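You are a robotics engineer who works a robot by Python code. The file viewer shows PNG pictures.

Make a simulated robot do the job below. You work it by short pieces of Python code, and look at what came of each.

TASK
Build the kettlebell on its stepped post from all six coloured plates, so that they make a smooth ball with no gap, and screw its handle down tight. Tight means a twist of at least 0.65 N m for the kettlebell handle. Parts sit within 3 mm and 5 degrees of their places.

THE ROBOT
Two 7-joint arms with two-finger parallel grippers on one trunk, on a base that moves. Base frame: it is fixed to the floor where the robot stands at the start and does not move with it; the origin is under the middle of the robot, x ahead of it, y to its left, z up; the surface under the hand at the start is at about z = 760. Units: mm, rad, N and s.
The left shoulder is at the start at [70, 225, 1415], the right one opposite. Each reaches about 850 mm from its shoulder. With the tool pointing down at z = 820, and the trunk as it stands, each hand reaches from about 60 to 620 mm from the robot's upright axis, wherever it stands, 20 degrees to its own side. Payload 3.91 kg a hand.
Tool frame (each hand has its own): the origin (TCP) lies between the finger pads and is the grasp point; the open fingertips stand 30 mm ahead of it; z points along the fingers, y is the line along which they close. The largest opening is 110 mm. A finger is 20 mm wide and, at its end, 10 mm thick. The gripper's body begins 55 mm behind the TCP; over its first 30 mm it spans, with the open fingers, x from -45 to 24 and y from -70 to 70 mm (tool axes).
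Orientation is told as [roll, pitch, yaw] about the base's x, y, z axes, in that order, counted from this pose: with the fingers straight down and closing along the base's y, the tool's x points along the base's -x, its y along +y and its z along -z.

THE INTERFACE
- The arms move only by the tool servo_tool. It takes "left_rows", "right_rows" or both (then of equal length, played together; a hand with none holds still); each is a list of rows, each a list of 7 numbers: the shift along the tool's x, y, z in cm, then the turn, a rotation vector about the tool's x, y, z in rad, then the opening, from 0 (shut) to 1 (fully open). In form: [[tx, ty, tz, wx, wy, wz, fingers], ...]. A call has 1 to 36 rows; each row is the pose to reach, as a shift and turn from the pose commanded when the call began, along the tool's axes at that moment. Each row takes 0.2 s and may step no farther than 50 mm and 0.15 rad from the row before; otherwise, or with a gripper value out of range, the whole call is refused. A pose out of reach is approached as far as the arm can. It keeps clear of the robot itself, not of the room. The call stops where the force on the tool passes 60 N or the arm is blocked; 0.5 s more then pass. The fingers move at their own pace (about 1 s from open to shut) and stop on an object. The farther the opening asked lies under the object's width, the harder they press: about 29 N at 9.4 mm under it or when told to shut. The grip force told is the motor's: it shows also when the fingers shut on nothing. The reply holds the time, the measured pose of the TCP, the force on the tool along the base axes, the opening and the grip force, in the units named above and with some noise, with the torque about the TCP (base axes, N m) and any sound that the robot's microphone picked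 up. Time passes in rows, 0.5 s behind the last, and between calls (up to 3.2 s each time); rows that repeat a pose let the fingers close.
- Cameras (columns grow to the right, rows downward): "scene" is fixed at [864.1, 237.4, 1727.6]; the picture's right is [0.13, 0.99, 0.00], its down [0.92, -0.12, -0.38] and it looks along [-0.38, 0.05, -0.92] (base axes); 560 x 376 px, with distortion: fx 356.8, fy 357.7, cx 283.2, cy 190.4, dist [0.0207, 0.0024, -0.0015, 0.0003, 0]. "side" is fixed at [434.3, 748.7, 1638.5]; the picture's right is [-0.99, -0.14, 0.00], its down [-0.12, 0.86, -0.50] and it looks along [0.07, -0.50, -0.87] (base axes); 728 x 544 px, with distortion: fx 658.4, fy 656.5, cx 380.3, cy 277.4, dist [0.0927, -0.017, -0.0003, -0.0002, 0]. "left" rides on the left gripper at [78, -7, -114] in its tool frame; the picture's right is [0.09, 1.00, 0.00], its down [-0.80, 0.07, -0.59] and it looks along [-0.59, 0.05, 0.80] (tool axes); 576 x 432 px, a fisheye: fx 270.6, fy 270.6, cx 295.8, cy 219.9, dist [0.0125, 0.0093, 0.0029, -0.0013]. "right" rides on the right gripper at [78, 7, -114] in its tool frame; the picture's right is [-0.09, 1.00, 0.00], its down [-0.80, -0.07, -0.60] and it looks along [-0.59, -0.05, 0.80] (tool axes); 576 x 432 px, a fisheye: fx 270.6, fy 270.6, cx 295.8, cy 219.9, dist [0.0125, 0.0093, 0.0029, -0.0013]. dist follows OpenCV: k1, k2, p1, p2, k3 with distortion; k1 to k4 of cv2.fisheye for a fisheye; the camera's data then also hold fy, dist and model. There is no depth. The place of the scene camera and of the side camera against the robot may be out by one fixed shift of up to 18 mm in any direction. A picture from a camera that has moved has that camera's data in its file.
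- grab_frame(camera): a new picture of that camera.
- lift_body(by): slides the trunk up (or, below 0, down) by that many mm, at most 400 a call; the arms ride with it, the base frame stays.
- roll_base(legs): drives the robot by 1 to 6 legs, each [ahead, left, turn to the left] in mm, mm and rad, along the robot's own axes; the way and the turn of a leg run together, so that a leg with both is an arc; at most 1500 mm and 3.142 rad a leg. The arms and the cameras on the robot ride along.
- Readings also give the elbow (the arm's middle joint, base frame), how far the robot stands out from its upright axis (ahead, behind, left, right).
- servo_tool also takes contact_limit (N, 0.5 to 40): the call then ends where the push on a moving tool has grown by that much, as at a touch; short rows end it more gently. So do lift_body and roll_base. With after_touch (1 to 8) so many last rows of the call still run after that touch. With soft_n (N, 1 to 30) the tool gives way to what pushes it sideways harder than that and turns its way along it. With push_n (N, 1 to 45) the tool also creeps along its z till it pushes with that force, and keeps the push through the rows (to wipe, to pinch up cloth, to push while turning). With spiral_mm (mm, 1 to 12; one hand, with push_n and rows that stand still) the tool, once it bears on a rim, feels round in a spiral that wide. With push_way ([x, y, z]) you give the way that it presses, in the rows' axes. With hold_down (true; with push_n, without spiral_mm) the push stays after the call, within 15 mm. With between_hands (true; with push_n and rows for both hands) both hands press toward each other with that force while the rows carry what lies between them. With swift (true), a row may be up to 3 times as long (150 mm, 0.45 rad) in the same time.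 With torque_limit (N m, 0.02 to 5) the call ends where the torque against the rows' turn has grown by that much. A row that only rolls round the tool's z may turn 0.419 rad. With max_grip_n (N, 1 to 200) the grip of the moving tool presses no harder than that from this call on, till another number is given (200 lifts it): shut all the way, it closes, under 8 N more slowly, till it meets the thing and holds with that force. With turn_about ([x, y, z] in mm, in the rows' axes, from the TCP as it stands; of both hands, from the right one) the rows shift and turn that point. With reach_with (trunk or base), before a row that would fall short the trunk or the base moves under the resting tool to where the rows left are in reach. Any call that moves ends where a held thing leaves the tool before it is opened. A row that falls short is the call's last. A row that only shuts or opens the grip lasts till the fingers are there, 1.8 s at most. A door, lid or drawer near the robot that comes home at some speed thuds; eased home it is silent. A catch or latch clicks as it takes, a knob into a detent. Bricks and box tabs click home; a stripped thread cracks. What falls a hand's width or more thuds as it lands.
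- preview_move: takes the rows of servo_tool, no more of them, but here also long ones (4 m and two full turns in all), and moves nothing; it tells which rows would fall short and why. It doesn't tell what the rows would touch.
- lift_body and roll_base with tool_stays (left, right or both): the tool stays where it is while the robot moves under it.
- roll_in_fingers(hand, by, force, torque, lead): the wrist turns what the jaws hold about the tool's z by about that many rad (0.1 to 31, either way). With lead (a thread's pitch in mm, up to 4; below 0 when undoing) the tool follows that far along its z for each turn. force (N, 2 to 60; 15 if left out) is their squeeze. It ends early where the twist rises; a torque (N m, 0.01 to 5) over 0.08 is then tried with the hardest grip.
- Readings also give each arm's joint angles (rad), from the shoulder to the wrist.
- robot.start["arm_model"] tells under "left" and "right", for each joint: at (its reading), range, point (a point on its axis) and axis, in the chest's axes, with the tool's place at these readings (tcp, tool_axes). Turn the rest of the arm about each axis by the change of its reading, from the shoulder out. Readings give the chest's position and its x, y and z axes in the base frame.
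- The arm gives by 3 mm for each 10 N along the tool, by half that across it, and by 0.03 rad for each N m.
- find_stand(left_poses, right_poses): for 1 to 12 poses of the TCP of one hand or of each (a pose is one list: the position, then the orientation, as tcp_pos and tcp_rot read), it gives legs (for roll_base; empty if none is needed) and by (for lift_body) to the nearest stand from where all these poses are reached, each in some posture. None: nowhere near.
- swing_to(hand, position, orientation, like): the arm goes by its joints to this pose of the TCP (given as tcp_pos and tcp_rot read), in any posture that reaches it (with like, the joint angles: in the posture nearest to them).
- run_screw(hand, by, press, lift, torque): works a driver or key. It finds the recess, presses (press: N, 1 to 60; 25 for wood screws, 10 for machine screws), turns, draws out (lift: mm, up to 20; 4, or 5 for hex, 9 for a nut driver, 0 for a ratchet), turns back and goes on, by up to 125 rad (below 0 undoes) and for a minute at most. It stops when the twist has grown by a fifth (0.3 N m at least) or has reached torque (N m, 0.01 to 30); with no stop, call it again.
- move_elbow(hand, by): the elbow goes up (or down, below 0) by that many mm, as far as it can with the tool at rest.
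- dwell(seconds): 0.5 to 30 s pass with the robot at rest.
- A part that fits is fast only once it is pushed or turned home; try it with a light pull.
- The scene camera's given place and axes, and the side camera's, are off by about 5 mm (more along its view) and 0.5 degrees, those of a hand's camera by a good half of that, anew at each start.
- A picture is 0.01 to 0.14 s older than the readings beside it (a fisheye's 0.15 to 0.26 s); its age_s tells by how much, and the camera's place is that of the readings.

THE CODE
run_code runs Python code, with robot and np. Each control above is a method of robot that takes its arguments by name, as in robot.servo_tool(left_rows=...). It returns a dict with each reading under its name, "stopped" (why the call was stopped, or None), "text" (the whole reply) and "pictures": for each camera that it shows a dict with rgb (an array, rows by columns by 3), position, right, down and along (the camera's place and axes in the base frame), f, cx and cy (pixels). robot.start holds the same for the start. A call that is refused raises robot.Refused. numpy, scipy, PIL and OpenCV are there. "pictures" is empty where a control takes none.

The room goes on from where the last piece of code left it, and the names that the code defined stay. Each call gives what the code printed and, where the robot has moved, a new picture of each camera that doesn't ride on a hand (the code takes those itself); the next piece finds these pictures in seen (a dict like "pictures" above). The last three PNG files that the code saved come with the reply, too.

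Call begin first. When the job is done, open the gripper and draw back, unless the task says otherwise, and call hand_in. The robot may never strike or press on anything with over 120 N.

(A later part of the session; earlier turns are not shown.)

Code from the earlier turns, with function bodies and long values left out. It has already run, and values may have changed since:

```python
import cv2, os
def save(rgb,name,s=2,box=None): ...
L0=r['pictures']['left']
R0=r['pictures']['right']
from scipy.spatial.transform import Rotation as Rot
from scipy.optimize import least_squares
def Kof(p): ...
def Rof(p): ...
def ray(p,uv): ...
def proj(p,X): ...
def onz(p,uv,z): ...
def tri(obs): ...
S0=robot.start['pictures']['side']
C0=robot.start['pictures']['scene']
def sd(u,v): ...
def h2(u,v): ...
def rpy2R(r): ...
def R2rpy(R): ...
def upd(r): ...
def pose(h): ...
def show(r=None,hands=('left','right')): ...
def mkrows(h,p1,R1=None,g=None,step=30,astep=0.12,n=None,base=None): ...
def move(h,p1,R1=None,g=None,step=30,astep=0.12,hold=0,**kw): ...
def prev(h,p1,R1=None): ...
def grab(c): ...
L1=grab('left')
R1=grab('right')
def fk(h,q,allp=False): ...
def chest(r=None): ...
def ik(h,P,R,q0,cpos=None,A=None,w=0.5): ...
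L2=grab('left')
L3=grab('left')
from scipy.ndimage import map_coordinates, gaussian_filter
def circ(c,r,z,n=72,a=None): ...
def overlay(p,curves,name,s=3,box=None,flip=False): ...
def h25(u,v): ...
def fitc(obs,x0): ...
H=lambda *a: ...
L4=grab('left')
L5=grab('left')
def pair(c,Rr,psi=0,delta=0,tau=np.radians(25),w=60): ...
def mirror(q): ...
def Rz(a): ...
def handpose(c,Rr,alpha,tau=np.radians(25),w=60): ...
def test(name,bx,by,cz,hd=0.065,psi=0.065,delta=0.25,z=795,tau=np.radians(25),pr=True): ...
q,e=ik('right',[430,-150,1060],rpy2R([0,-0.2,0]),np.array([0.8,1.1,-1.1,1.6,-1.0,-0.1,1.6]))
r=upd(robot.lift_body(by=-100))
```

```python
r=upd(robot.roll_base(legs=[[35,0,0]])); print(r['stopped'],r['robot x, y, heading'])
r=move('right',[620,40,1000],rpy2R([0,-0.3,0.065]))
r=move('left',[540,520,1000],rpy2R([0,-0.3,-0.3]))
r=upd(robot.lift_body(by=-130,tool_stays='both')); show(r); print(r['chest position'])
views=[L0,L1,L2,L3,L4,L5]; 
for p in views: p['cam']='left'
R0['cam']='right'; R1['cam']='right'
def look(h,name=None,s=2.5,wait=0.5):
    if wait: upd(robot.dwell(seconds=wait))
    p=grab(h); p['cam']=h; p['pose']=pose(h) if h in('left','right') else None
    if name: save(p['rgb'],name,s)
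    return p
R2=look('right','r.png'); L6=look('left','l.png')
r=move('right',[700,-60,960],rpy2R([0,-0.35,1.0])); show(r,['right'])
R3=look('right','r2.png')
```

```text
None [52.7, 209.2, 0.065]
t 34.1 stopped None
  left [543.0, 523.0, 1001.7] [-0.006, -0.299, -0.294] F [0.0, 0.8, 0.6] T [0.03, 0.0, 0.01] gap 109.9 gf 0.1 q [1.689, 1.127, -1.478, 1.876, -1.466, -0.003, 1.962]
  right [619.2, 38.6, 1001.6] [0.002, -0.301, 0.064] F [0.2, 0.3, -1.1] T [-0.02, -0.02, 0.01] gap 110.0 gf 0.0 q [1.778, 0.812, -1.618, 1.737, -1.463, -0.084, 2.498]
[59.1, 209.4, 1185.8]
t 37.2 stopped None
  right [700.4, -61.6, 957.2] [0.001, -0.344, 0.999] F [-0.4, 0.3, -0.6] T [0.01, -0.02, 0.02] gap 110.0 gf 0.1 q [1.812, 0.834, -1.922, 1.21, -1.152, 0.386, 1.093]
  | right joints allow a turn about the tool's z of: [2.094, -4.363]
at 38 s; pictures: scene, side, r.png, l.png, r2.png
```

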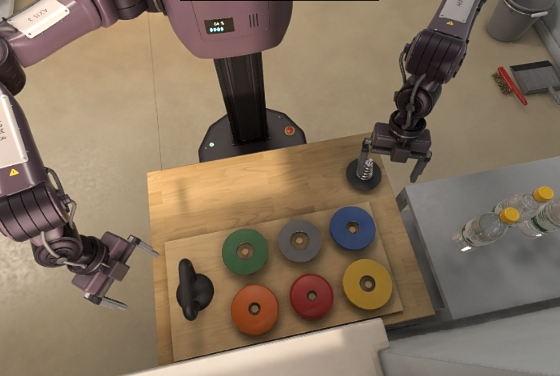

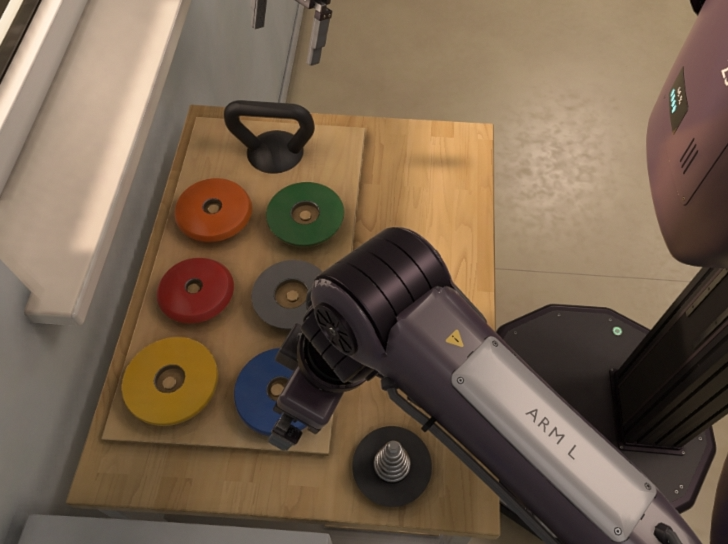

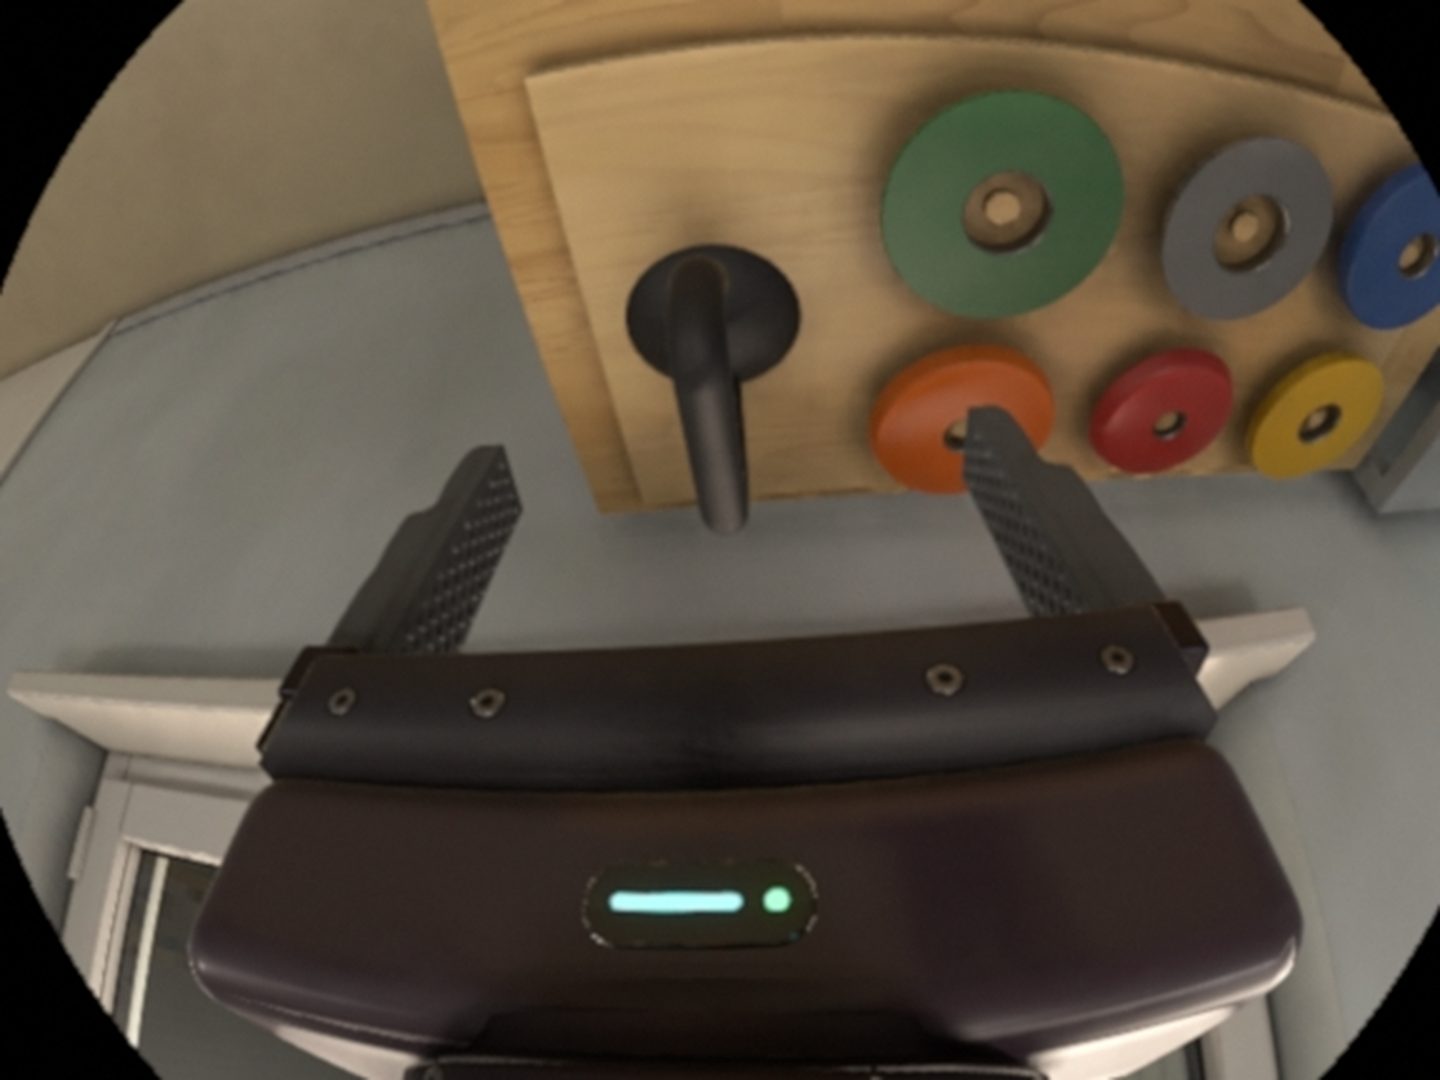

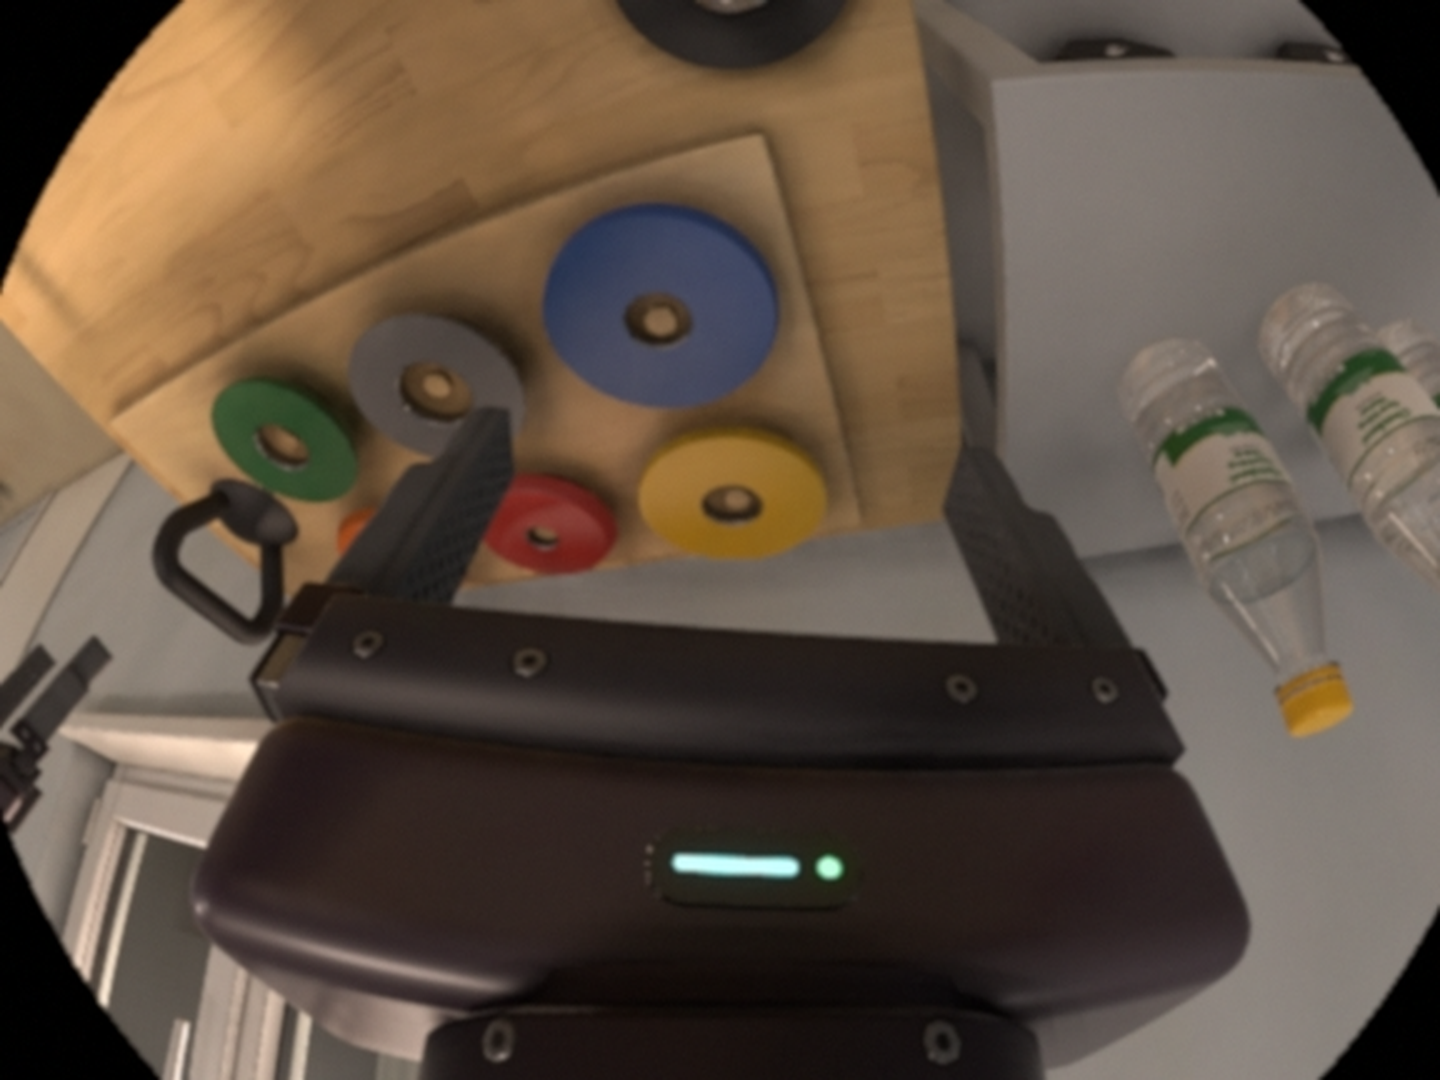

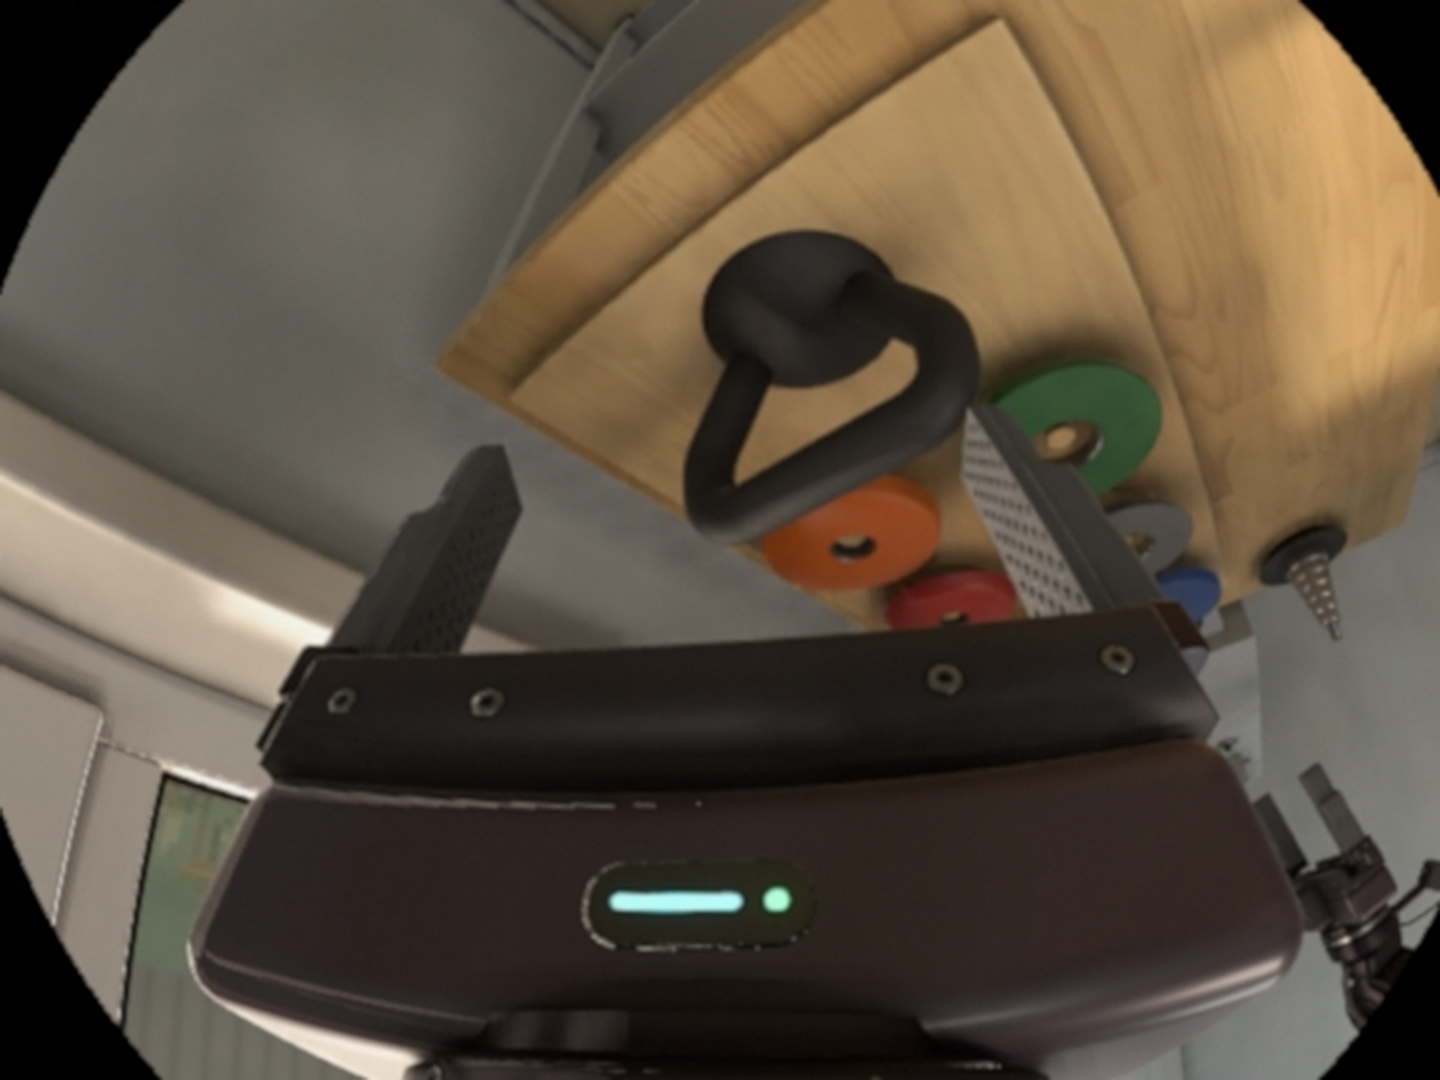

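```python
r=move('right',[680,60,990],rpy2R([0,-0.4,1.2]))
r=move('right',[700,215,920],rpy2R([0,-0.44,1.3])); show(r,['right'])
R4=look('right','r.png')
r=move('right',[720,250,880],rpy2R([0,-0.95,0.1])); show(r,['right'])
R5=look('right','r2.png')
r=move('right',[620,120,980],rpy2R([0,-0.5,0.3])); show(r,['right'])
R6=look('right')
r=move('left',[690,500,920],rpy2R([0,-0.44,-1.0])); show(r,['left'])
L7=look('left')
r=move('left',[725,420,875],rpy2R([0,-1.0,-0.1])); show(r,['left'])
L8=look('left','l.png')
r=move('left',[540,520,1000],rpy2R([0,-0.4,-0.5])); show(r,['left'])
```

```text
t 41.6 stopped None
  right [696.0, 215.9, 918.0] [0.002, -0.442, 1.303] F [0.0, 0.0, -0.2] T [0.01, 0.06, -0.01] gap 110.0 gf 0.0 q [1.663, 0.335, -1.84, 1.11, -0.969, 0.358, 1.232]
  | right joints allow a turn about the tool's z of: [2.094, -4.712]
t 44.9 stopped None
  right [719.2, 249.1, 880.3] [-0.004, -0.95, 0.104] F [0.2, 0.5, 0.1] T [0.01, 0.02, 0.02] gap 110.0 gf 0.0 q [1.325, 0.319, -1.681, 1.398, -0.578, -0.932, 2.154]
  | right joints allow a turn about the tool's z of: [2.967, -6.109]
t 47.3 stopped None
  right [622.6, 117.9, 980.5] [-0.003, -0.5, 0.303] F [-0.7, 0.5, -0.5] T [0.02, 0.02, -0.04] gap 110.0 gf 0.1 q [1.599, 0.744, -1.487, 1.836, -1.325, -0.332, 2.379]
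  | right joints allow a turn about the tool's z of: [0.698, -5.76]
t 49.6 stopped None
  left [691.4, 499.1, 919.7] [0.003, -0.439, -1.001] F [0.1, 0.4, -0.4] T [0.03, 0.02, -0.01] gap 109.9 gf 0.1 q [1.621, 0.698, -1.754, 1.073, -1.093, 0.37, 0.963]
  | left joints allow a turn about the tool's z of: [4.363, -2.269]
t 52.3 stopped None
  left [723.9, 421.3, 877.1] [0.001, -0.999, -0.103] F [-0.4, 1.3, -0.2] T [-0.02, 0.02, -0.04] gap 109.9 gf 0.0 q [1.175, 0.799, -1.566, 1.562, -0.222, -0.606, 1.625]
  | left joints allow a turn about the tool's z of: [5.236, -3.142]
t 55.0 stopped None
  left [541.3, 521.5, 994.6] [-0.001, -0.4, -0.494] F [0.9, 0.6, 0.3] T [-0.01, 0.01, 0.01] gap 109.9 gf 0.1 q [1.508, 1.229, -1.337, 1.929, -1.342, -0.014, 1.705]
  | left joints allow a turn about the tool's z of: [4.712, -1.222]
at 55 s; pictures: scene, side, r.png, r2.png, l.png
```

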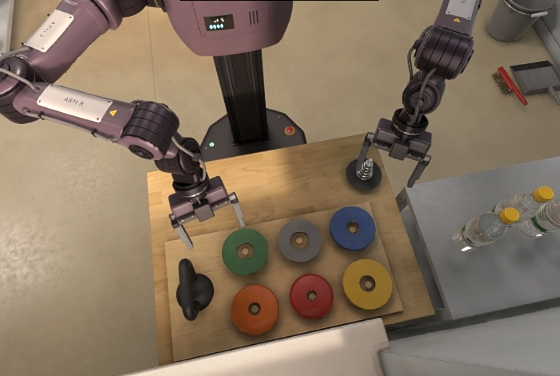

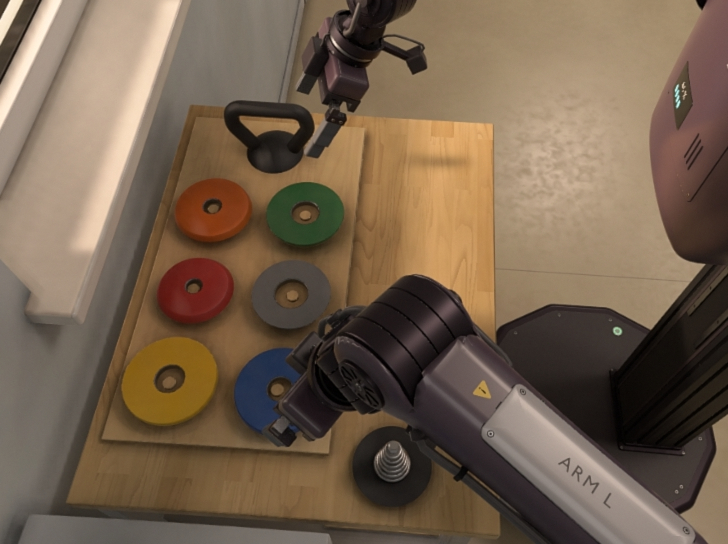

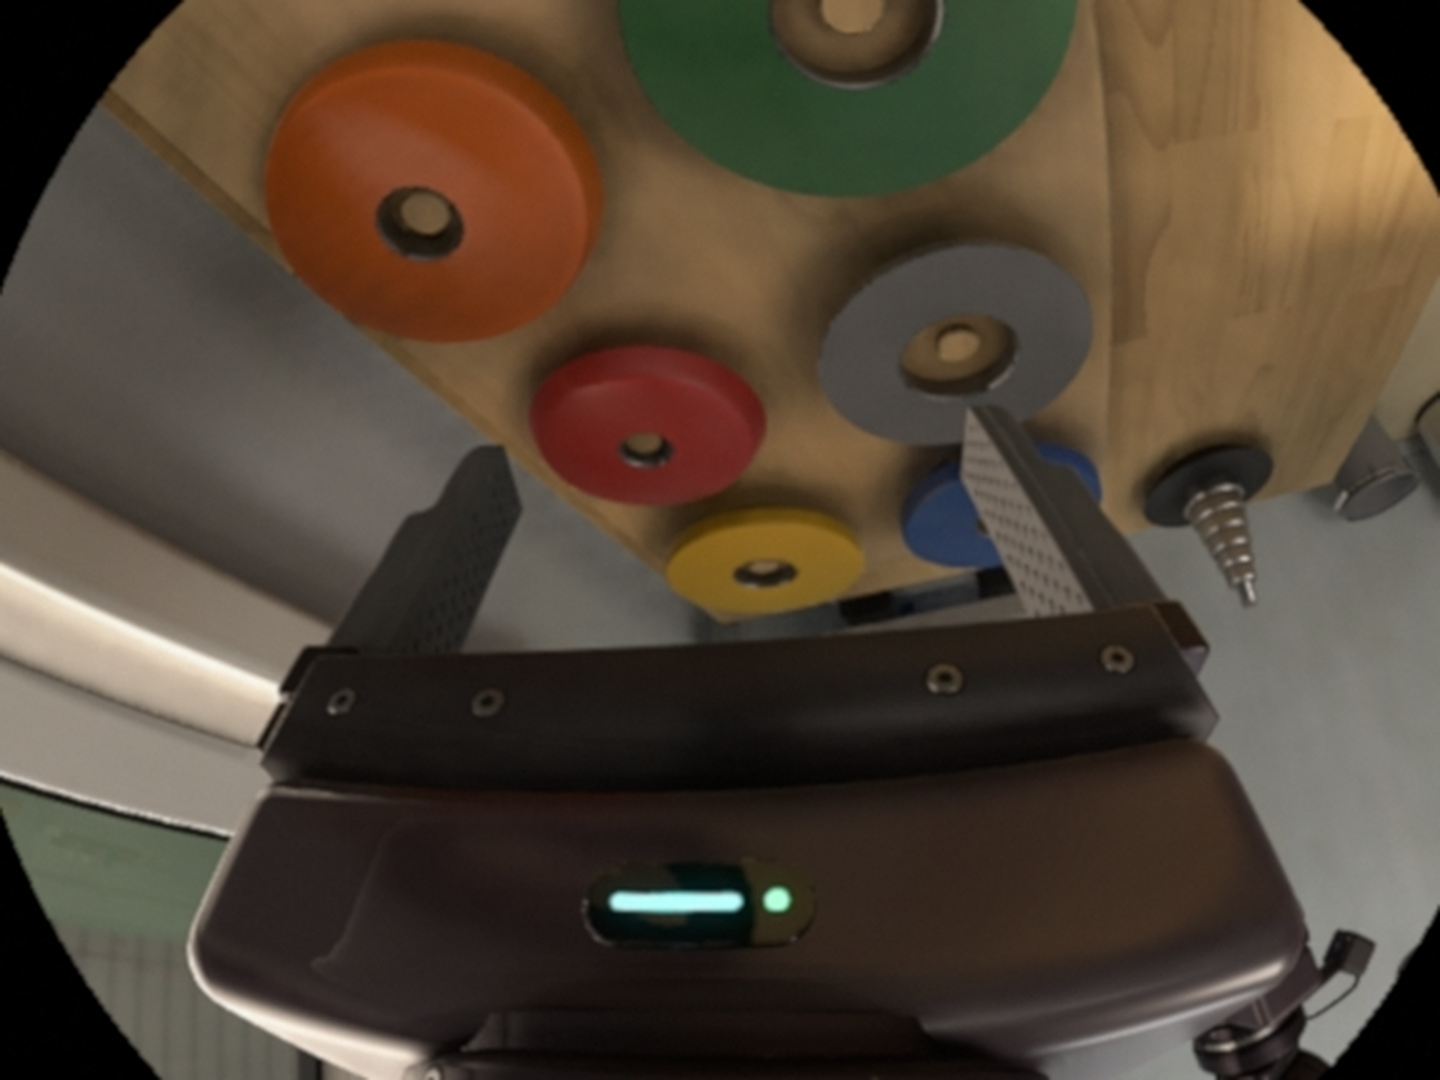

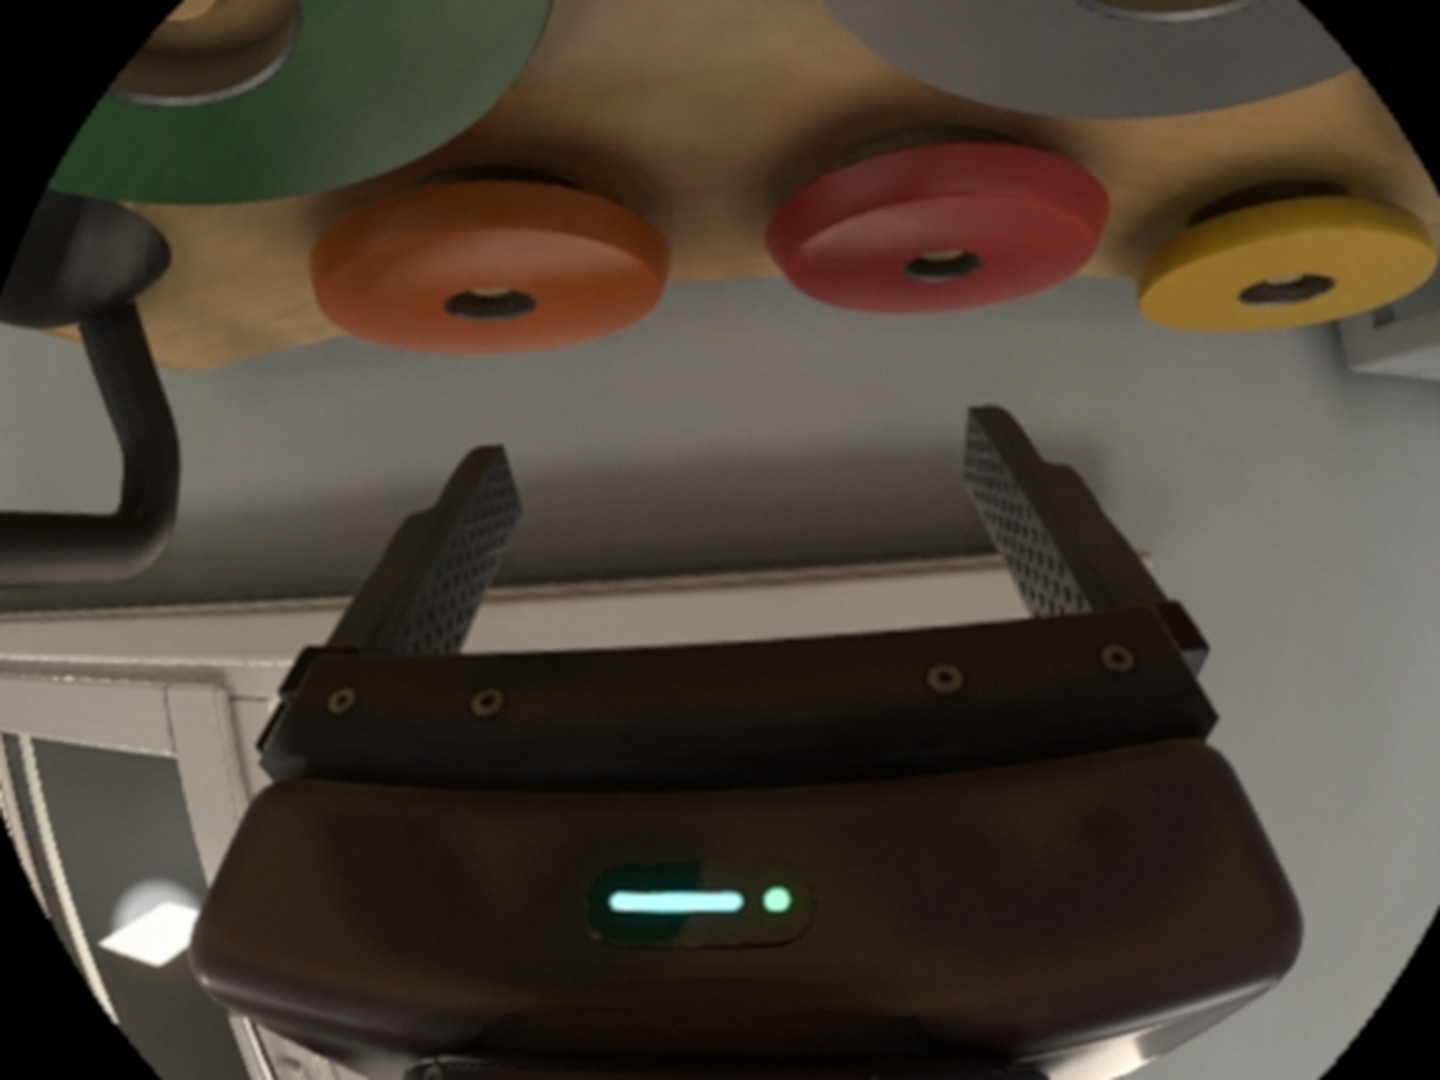

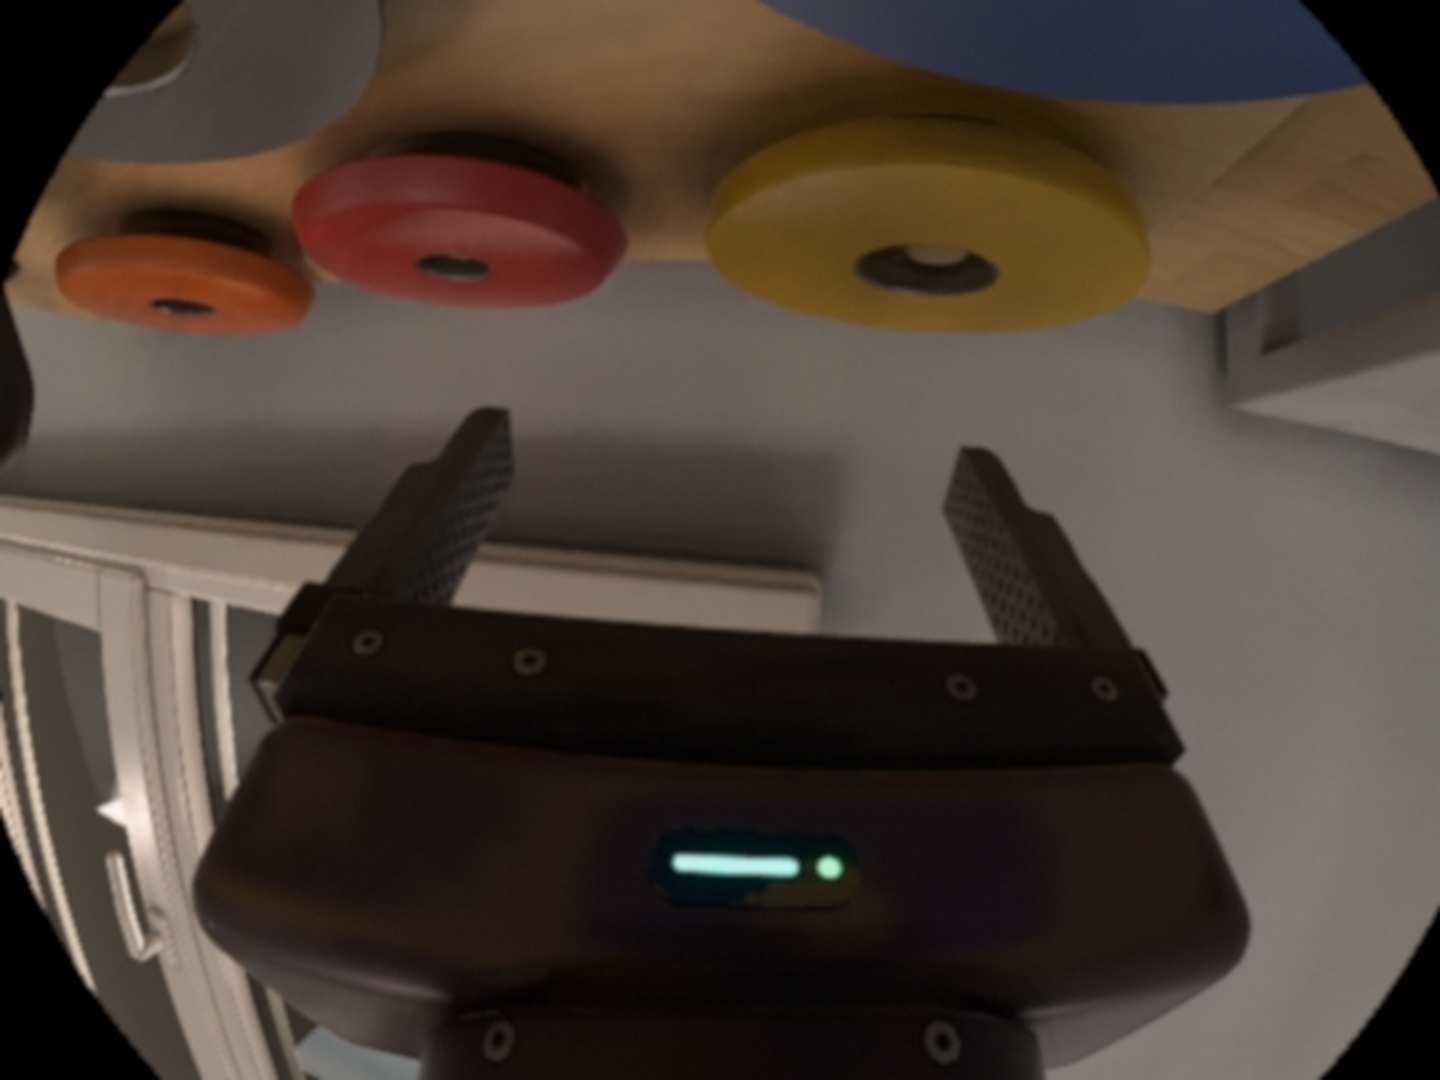

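```python
S0['cam']='side'; C0['cam']='scene'
views=[L0,L1,L2,L3,L4,L6,L7,L8,R0,R2,R3,R4,R5,R6,S0,C0]
names=['gray','green','yellow','blue','orange','red']
CAL={c:np.zeros(6) for c in ('left','right','side','scene')}
def cor(p,d=None,dv=None):
    d=CAL[p['cam']] if d is None else d
    if dv is not None: d=d+dv
    R=Rof(p); U,_,Vt=np.linalg.svd(R); R=U@Vt
    q=dict(p); q['position']=p['position']+R.T@d[:3]; R2_=Rot.from_rotvec(d[3:]).as_matrix()@R
    q['right'],q['down'],q['along']=R2_; return q
# gripper masks (open fingers)
def polymask(pts):
    m=np.zeros((432,576),np.uint8); cv2.fillPoly(m,[np.round(np.array(pts)/2.5).astype(np.int32)],1); return m
circm=np.zeros((432,576),np.uint8); cv2.circle(circm,(296,220),300,1,-1)
GM={'left':cv2.dilate(polymask([(190,1080),(190,880),(250,670),(300,580),(330,580),(410,460),(440,455),(475,405),(512,405),(518,480),(455,600),(995,640),(943,510),(958,445),(995,448),(1030,505),(1060,515),(1130,640),(1170,660),(1255,930),(1255,1080)]),np.ones((7,7)))|(1-circm),
    'right':cv2.dilate(polymask([(185,1080),(185,940),(255,740),(300,645),(330,645),(405,515),(435,505),(470,447),(503,442),(525,510),(468,650),(1028,612),(962,475),(965,405),(1005,405),(1040,460),(1075,468),(1160,598),(1210,640),(1305,920),(1305,1080)]),np.ones((7,7)))|(1-circm)}
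PM={'gray':[631,314,56,48,23.5],'green':[640,168,60,56,21],'yellow':[762,465,61,60,19.5],'blue':[616,458,59,61,17],'orange':[781,180,53,58.5,14.5],'red':[770,323,46,53,12.5]}
PM={k:np.array(v,float) for k,v in PM.items()}; ZT=802.; TH=12.
def feat(p):
    if 'feat' not in p:
        im=p['rgb'].astype(float)+6; im=gaussian_filter(im,(0.6,0.6,0)); p['feat']=im
    return p['feat']
def samp(im,uv): return np.stack([map_coordinates(im[...,k],[uv[...,1],uv[...,0]],order=1,mode='nearest') for k in range(3)],-1)
def edges(p,q,c,r,z,ang,win,mask=True,thr=12):
    X=circ(c,r,z,a=ang); uv=proj(q,X); t=proj(q,circ(c,r,z,a=ang+0.01))-uv; t/=np.linalg.norm(t,axis=1)[:,None]+1e-9; n=np.c_[t[:,1],-t[:,0]]
    s=np.arange(-win-1.5,win+1.51,0.25); P=uv[:,None,:]+s[None,:,None]*n[:,None,:]
    im=feat(p); Hh,W=im.shape[:2]
    ok=(P[...,0].min(1)>1)&(P[...,0].max(1)<W-2)&(P[...,1].min(1)>1)&(P[...,1].max(1)<Hh-2)
    if mask and p['cam'] in GM:
        m=p.get('mask',GM[p['cam']]); ok&=m[np.clip(P[...,1].round().astype(int),0,Hh-1),np.clip(P[...,0].round().astype(int),0,W-1)].max(1)==0
    V=samp(im,P); G=np.linalg.norm(V[:,4:]-V[:,:-4],axis=2); ss=s[2:-2]
    G=G*np.exp(-0.5*(ss/(1.2*win))**2)
    i=G.argmax(1); g=G.max(1); ok&=(i>1)&(i<len(ss)-2)&(g>thr*0.4)
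    i=np.clip(i,1,len(ss)-2); k=np.arange(len(i)); a,b,cc=G[k,i-1],G[k,i],G[k,i+1]; off=ss[i]+0.25*0.5*(a-cc)/(a-2*b+cc-1e-9)
    return ang[ok],(uv+off[:,None]*n)[ok],n[ok]
def collect(win):
    obs=[]
    ang=np.linspace(0,2*np.pi,48,endpoint=False)
    for vi,p in enumerate(views):
        q=cor(p,dv=DV[vi])
        for k in names:
            x,y,rt,rb,rh=PM[k]; d=q['position']-np.array([x,y,ZT])
            if (np.array([x,y,ZT])-q['position'])@q['along']<0: continue
            nrm=np.c_[np.cos(ang),np.sin(ang),np.full(48,(rb-rt)/TH)]; nrm/=np.linalg.norm(nrm,axis=1)[:,None]
            V=q['position']-circ((x,y),rt,ZT,a=ang); V/=np.linalg.norm(V,axis=1)[:,None]; fac=(nrm*V).sum(1)
            for kind,sel,r_,z_ in ((0,fac<-0.05,rt,ZT),(1,fac>0.15,rb,ZT-TH),(2,np.arange(48)%2==0,rh,ZT)):
                if sel.sum()==0: continue
                a,uv,n=edges(p,q,(x,y),r_,z_,ang[sel],win)
                if len(a): obs.append((vi,k,kind,a,uv,n))
    return obs
DV=np.zeros((len(views),6)); cams=['left','right','side','scene']
def pack(): return np.r_[ZT,TH,np.concatenate([PM[k] for k in names]),np.concatenate([CAL[c]*[1,1,1,300,300,300] for c in cams]),(DV*[1,1,1,300,300,300]).ravel()]
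def unpack(x):
    sc=np.array([1,1,1,1/300,1/300,1/300])
    return x[0],x[1],{k:x[2+5*i:7+5*i] for i,k in enumerate(names)},{c:x[32+6*i:38+6*i]*sc for i,c in enumerate(cams)},x[56:].reshape(-1,6)*sc
def resid(x,obs,sig):
    zt,th,pm,cal,dv=unpack(x); Q=[cor(p,cal[p['cam']],dv[i]) for i,p in enumerate(views)]; out=[]
    for vi in range(len(views)):
        oo=[o for o in obs if o[0]==vi]
        X=np.concatenate([circ(pm[k][:2],pm[k][2+kind],zt-(th if kind==1 else 0),a=a) for _,k,kind,a,uv,n in oo])
        out.append(((proj(Q[vi],X)-np.concatenate([o[4] for o in oo]))*np.concatenate([o[5] for o in oo])).sum(1))
    e=np.concatenate(out); er=np.sign(e)*sig*np.sqrt(np.log1p((e/sig)**2))/0.8
    pri=np.r_[x[32:44]/np.tile([3,3,3,1.6,1.6,1.6],2),x[44:56]/np.tile([12,12,12,3,3,3],2),x[56:]/np.tile([.5,.5,.5,.4,.4,.4],len(views))]
    return np.r_[er,pri],e
import time
for win,sig in ((5,2),(3.5,1),(2,0.5)):
    t0=time.time(); obs=collect(win); s=least_squares(lambda x:resid(x,obs,sig)[0],pack(),max_nfev=6)
    ZT,TH,PM,CAL,DV=unpack(s.x); e=resid(s.x,obs,sig)[1]; print(win,len(e),np.median(abs(e)),ZT,TH,time.time()-t0)
for k in names: print(k,PM[k])
for c in cams: print(c,CAL[c]*[1,1,1,1000,1000,1000])
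print(DV*[1,1,1,1000,1000,1000])
def curves(): return [circ(PM[k][:2],PM[k][2+j],ZT-(TH if j==1 else 0),60 if j<2 else 20) for k in names for j in range(3)]
overlay(cor(R4,dv=DV[11]),curves(),'r.png',2.5); overlay(cor(L2,dv=DV[2]),curves(),'l.png',2.5);
```

```text
5 4361 0.3929273762224028 802.7930533698626 11.746288050966667 17.7496235370636
3.5 4496 0.2792872387301054 802.1785562259051 11.342954808654886 16.75008749961853
2 4597 0.2159251188728775 802.0830179190076 11.264541093310504 6.705618381500244
gray [ 632.88  313.76   57.45 2130.63   24.09]
green [642.09 168.07  60.78  31.95  20.95]
yellow [764.75 466.38  61.54  59.74  19.62]
blue [616.35 460.2   60.17  61.18  16.29]
orange [787.23 178.22  55.79  59.15  14.19]
red [774.69 322.42  48.12  54.86  10.67]
left [ 0.36  1.87 -2.86 -0.81 -5.84  4.6 ]
right [ 1.14  0.47  1.71  0.07  0.36 -0.04]
side [-9.08  7.74 -7.98 -8.11 -2.33  8.57]
scene [ 1.87  3.81  5.53  0.56 -2.96 -4.19]
[[-0.17 -0.15 -0.51 -0.39  1.71  0.26]
 [ 0.08  0.35  0.39  0.5  -0.15 -0.58]
 [ 0.02  0.5  -0.32  0.01  0.2  -0.26]
 [ 0.54  0.13  0.08  1.52 -0.48 -0.56]
 [-0.09 -0.14 -0.54 -0.55  0.55 -0.55]
 [-0.24  0.18  0.24  0.16 -0.2   1.36]
 [ 0.39 -0.04  0.42 -0.93 -2.36 -0.05]
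 [-0.53 -0.78  0.16 -0.37  0.35  0.69]
 [-0.   -0.02  0.08 -0.03  0.35 -0.12]
 [ 0.26 -0.14 -0.14 -0.3  -0.05 -0.51]
 [-0.18 -0.21  0.33 -0.81  0.9  -0.44]
 [-0.24 -0.06  0.4   0.52 -0.65  0.23]
 [-0.01  0.64 -0.09  0.93  0.03  0.7 ]
 [ 0.2  -0.2  -0.54 -0.31 -0.55  0.15]
 [-0.02  0.01 -0.01 -0.14 -0.04  0.15]
 [ 0.    0.01  0.01  0.01 -0.05 -0.07]]
at 55 s; pictures: r.png, l.png
```

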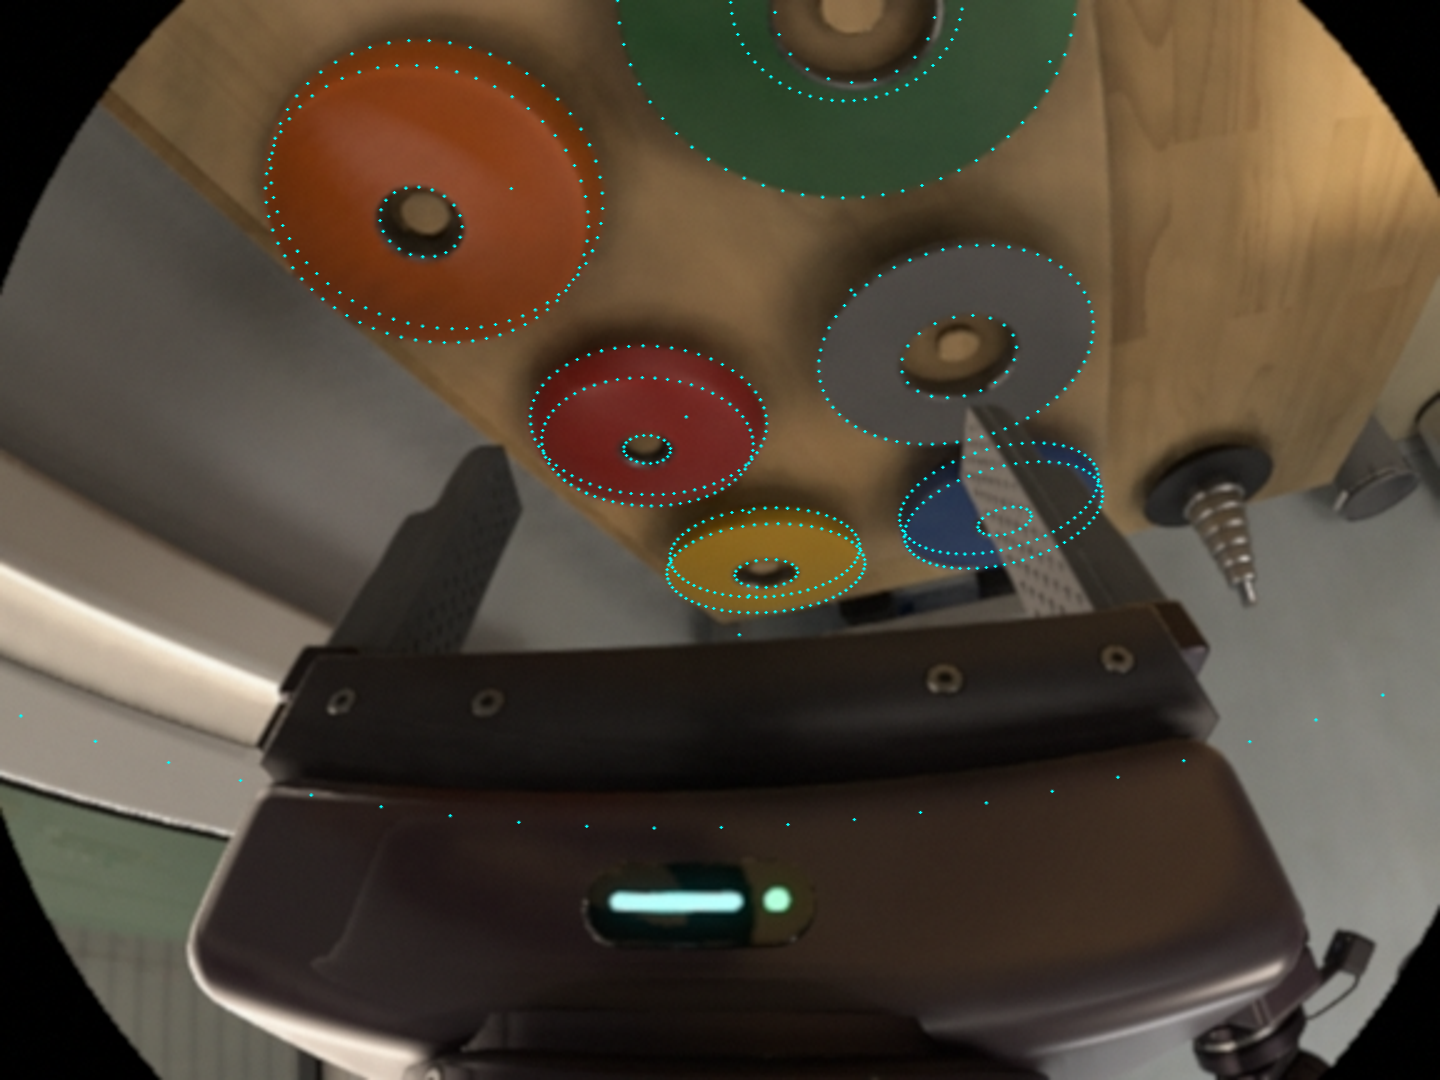

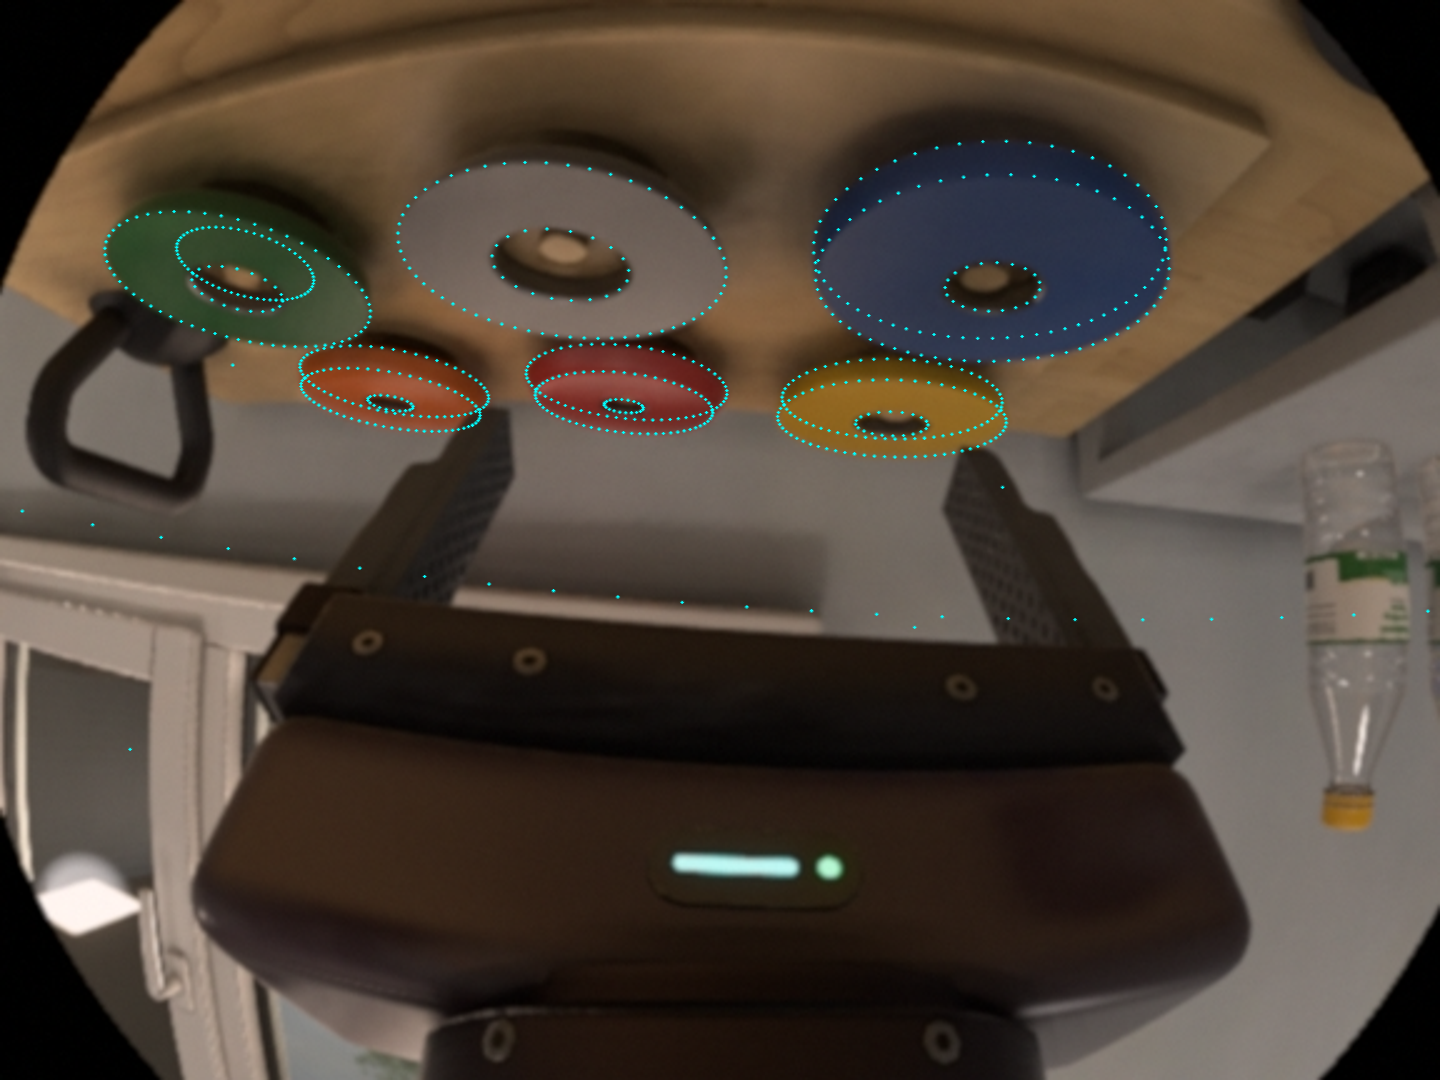

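```python
PM['gray'][3]=51; PM['green'][3]=57.5
V_={id(p):cor(p,dv=DV[i]) for i,p in enumerate(views)}
def cq(p): return V_.get(id(p)) or cor(p)
def fitcirc(vs,x0,wins=(4,2.5,1.5),fixz=False,fixr=False,angsel=None,n=60):
    x=np.array(x0,float); ang=np.linspace(0,2*np.pi,n,endpoint=False)
    for win in wins:
        ob=[]
        for p in vs:
            a=ang if angsel is None else ang[angsel(cq(p),x,ang)]
            ob.append((cq(p),)+edges(p,cq(p),x[:2],x[3],x[2],a,win))
        def f(y): return np.r_[np.concatenate([((proj(q,circ(y[:2],y[3],y[2],a=a))-uv)*nn).sum(1) for q,a,uv,nn in ob if len(a)]),(y[2]-x0[2])*(100 if fixz else 0.01),(y[3]-x0[3])*(100 if fixr else 0.01)]
        s=least_squares(f,x,loss='cauchy',f_scale=win/4); x=s.x
    return x,np.median(abs(s.fun)),len(s.fun)
print('base top',fitcirc([L0,L1,L4,L6,S0,R4],[455,531,770,51]))
print('dome',fitcirc([R2,R3,R6,S0,L2,L6],[714,25,770,42]))
print('post top',tri([(cq(L1),h25(1087,97)),(cq(L0),h2(664,290)),(cq(L4),h25(834,245)),(cq(S0),sd(1001,1093))]))
print('board corners',tri([(cq(R2),h25(526,78)),(cq(R3),h25(1000,17)),(cq(S0),sd(914,142))]),tri([(cq(L6),h25(762,134)),(cq(L1),h25(938,286)),(cq(L4),h25(788,270))]))
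print('table corners',tri([(cq(R0),h2(397,113)),(cq(L0),h2(29,173)),(cq(L5),h25(22,437))]),tri([(cq(L0),h2(755,79)),(cq(L5),h25(924,402)),(cq(S0),sd(1316,1366))]))
# bar axis: fit a line to silhouette points
def raydist(q,uv,P,d):
    r_=ray(q,uv); n=np.cross(r_,d); n/=np.linalg.norm(n,axis=1)[:,None]; return np.abs(n@(P-q['position']))
sil=[(cq(R2),H((679,400),(693,480),(738,400),(747,480))),(cq(R3),H((780,470),(860,422),(800,514),(880,472))),(cq(S0),[sd(570,64),sd(680,69),sd(570,108),sd(680,114)]),(cq(L2),H((90,452),(150,472),(90,487),(140,500)))]
def f(x):
    P=np.array([714,x[0],x[1]]); d=np.array([np.cos(x[2]),np.sin(x[2]),0]); return np.concatenate([raydist(q,uv,P,d)-x[3] for q,uv in sil])
s=least_squares(f,[25,866,0.06,10]); print('bar',s.x,s.fun)
```

```text
base top (array([454.54, 531.62, 774.36,  51.58]), np.float64(0.14938608041869758), 309)
dome (array([724.9 ,  28.42, 772.85,  47.87]), np.float64(0.13612336613491133), 294)
post top (array([453.47, 531.45, 863.25]), [array([-0.7, -1. ]), array([0.2, 1.5]), array([-0.6, -0.4]), array([0.7, 0.8])])
board corners (array([581.79, -49.45, 772.24]), [array([-1.1, -0.1]), array([-0.2,  1. ]), array([0.1, 0.3])]) (array([540.47, 528.7 , 769.44]), [array([ 0.2, -0.2]), array([-0.2, -0.1]), array([-0.1,  0.2])])
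table corners (array([ 359.12, -103.48,  757.19]), [array([-0.4,  0.1]), array([-0.1, -0.6]), array([0.3, 0.5])]) (array([310.53, 592.4 , 753.82]), [array([-0.6, -0.3]), array([0.3, 0.4]), array([0. , 0.4])])
bar [ 28.62 870.34   0.08  10.59] [ 0.95  2.56  2.01  1.21 -2.04 -1.24  0.03 -0.04  1.3   2.08 -0.14 -0.42 -0.27 -0.11 -2.59 -3.29]
at 55 s; pictures: none, as the robot has not moved
```

```python
Rh=rpy2R([0,0,0.07])
prev('right',[725,29,940],Rh)
r=move('right',[725,29,945],Rh,g=0.55); show(r,['right'])
r=move('right',[725,29,930],Rh,g=0.55); show(r,['right'])
p=look('right','r.png')
overlay(cor(p),[circ((724.9,28.4),47.9,772.8),np.array([[725+t,29.2+.07*t,870] for t in range(-50,51,5)])],'r.png',2.5);
```

```text
every row is in reach
t 57.2 stopped None
  right [725.5, 30.0, 942.3] [0.008, -0.008, 0.072] F [0.0, 1.3, 0.1] T [-0.01, 0.0, 0.03] gap 60.2 gf 0.0 q [1.758, 0.229, -2.149, 0.693, -1.344, 0.527, 2.044]
  | right joints allow a turn about the tool's z of: [1.047, -5.236]
t 58.4 stopped None
  right [724.5, 28.9, 930.4] [-0.001, 0.007, 0.073] F [0.6, -0.5, 0.1] T [-0.02, -0.01, 0.01] gap 60.2 gf 0.0 q [1.731, 0.208, -2.164, 0.656, -1.34, 0.536, 2.033]
  | right joints allow a turn about the tool's z of: [1.047, -5.236]
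at 59 s; pictures: scene, side, r.png
```

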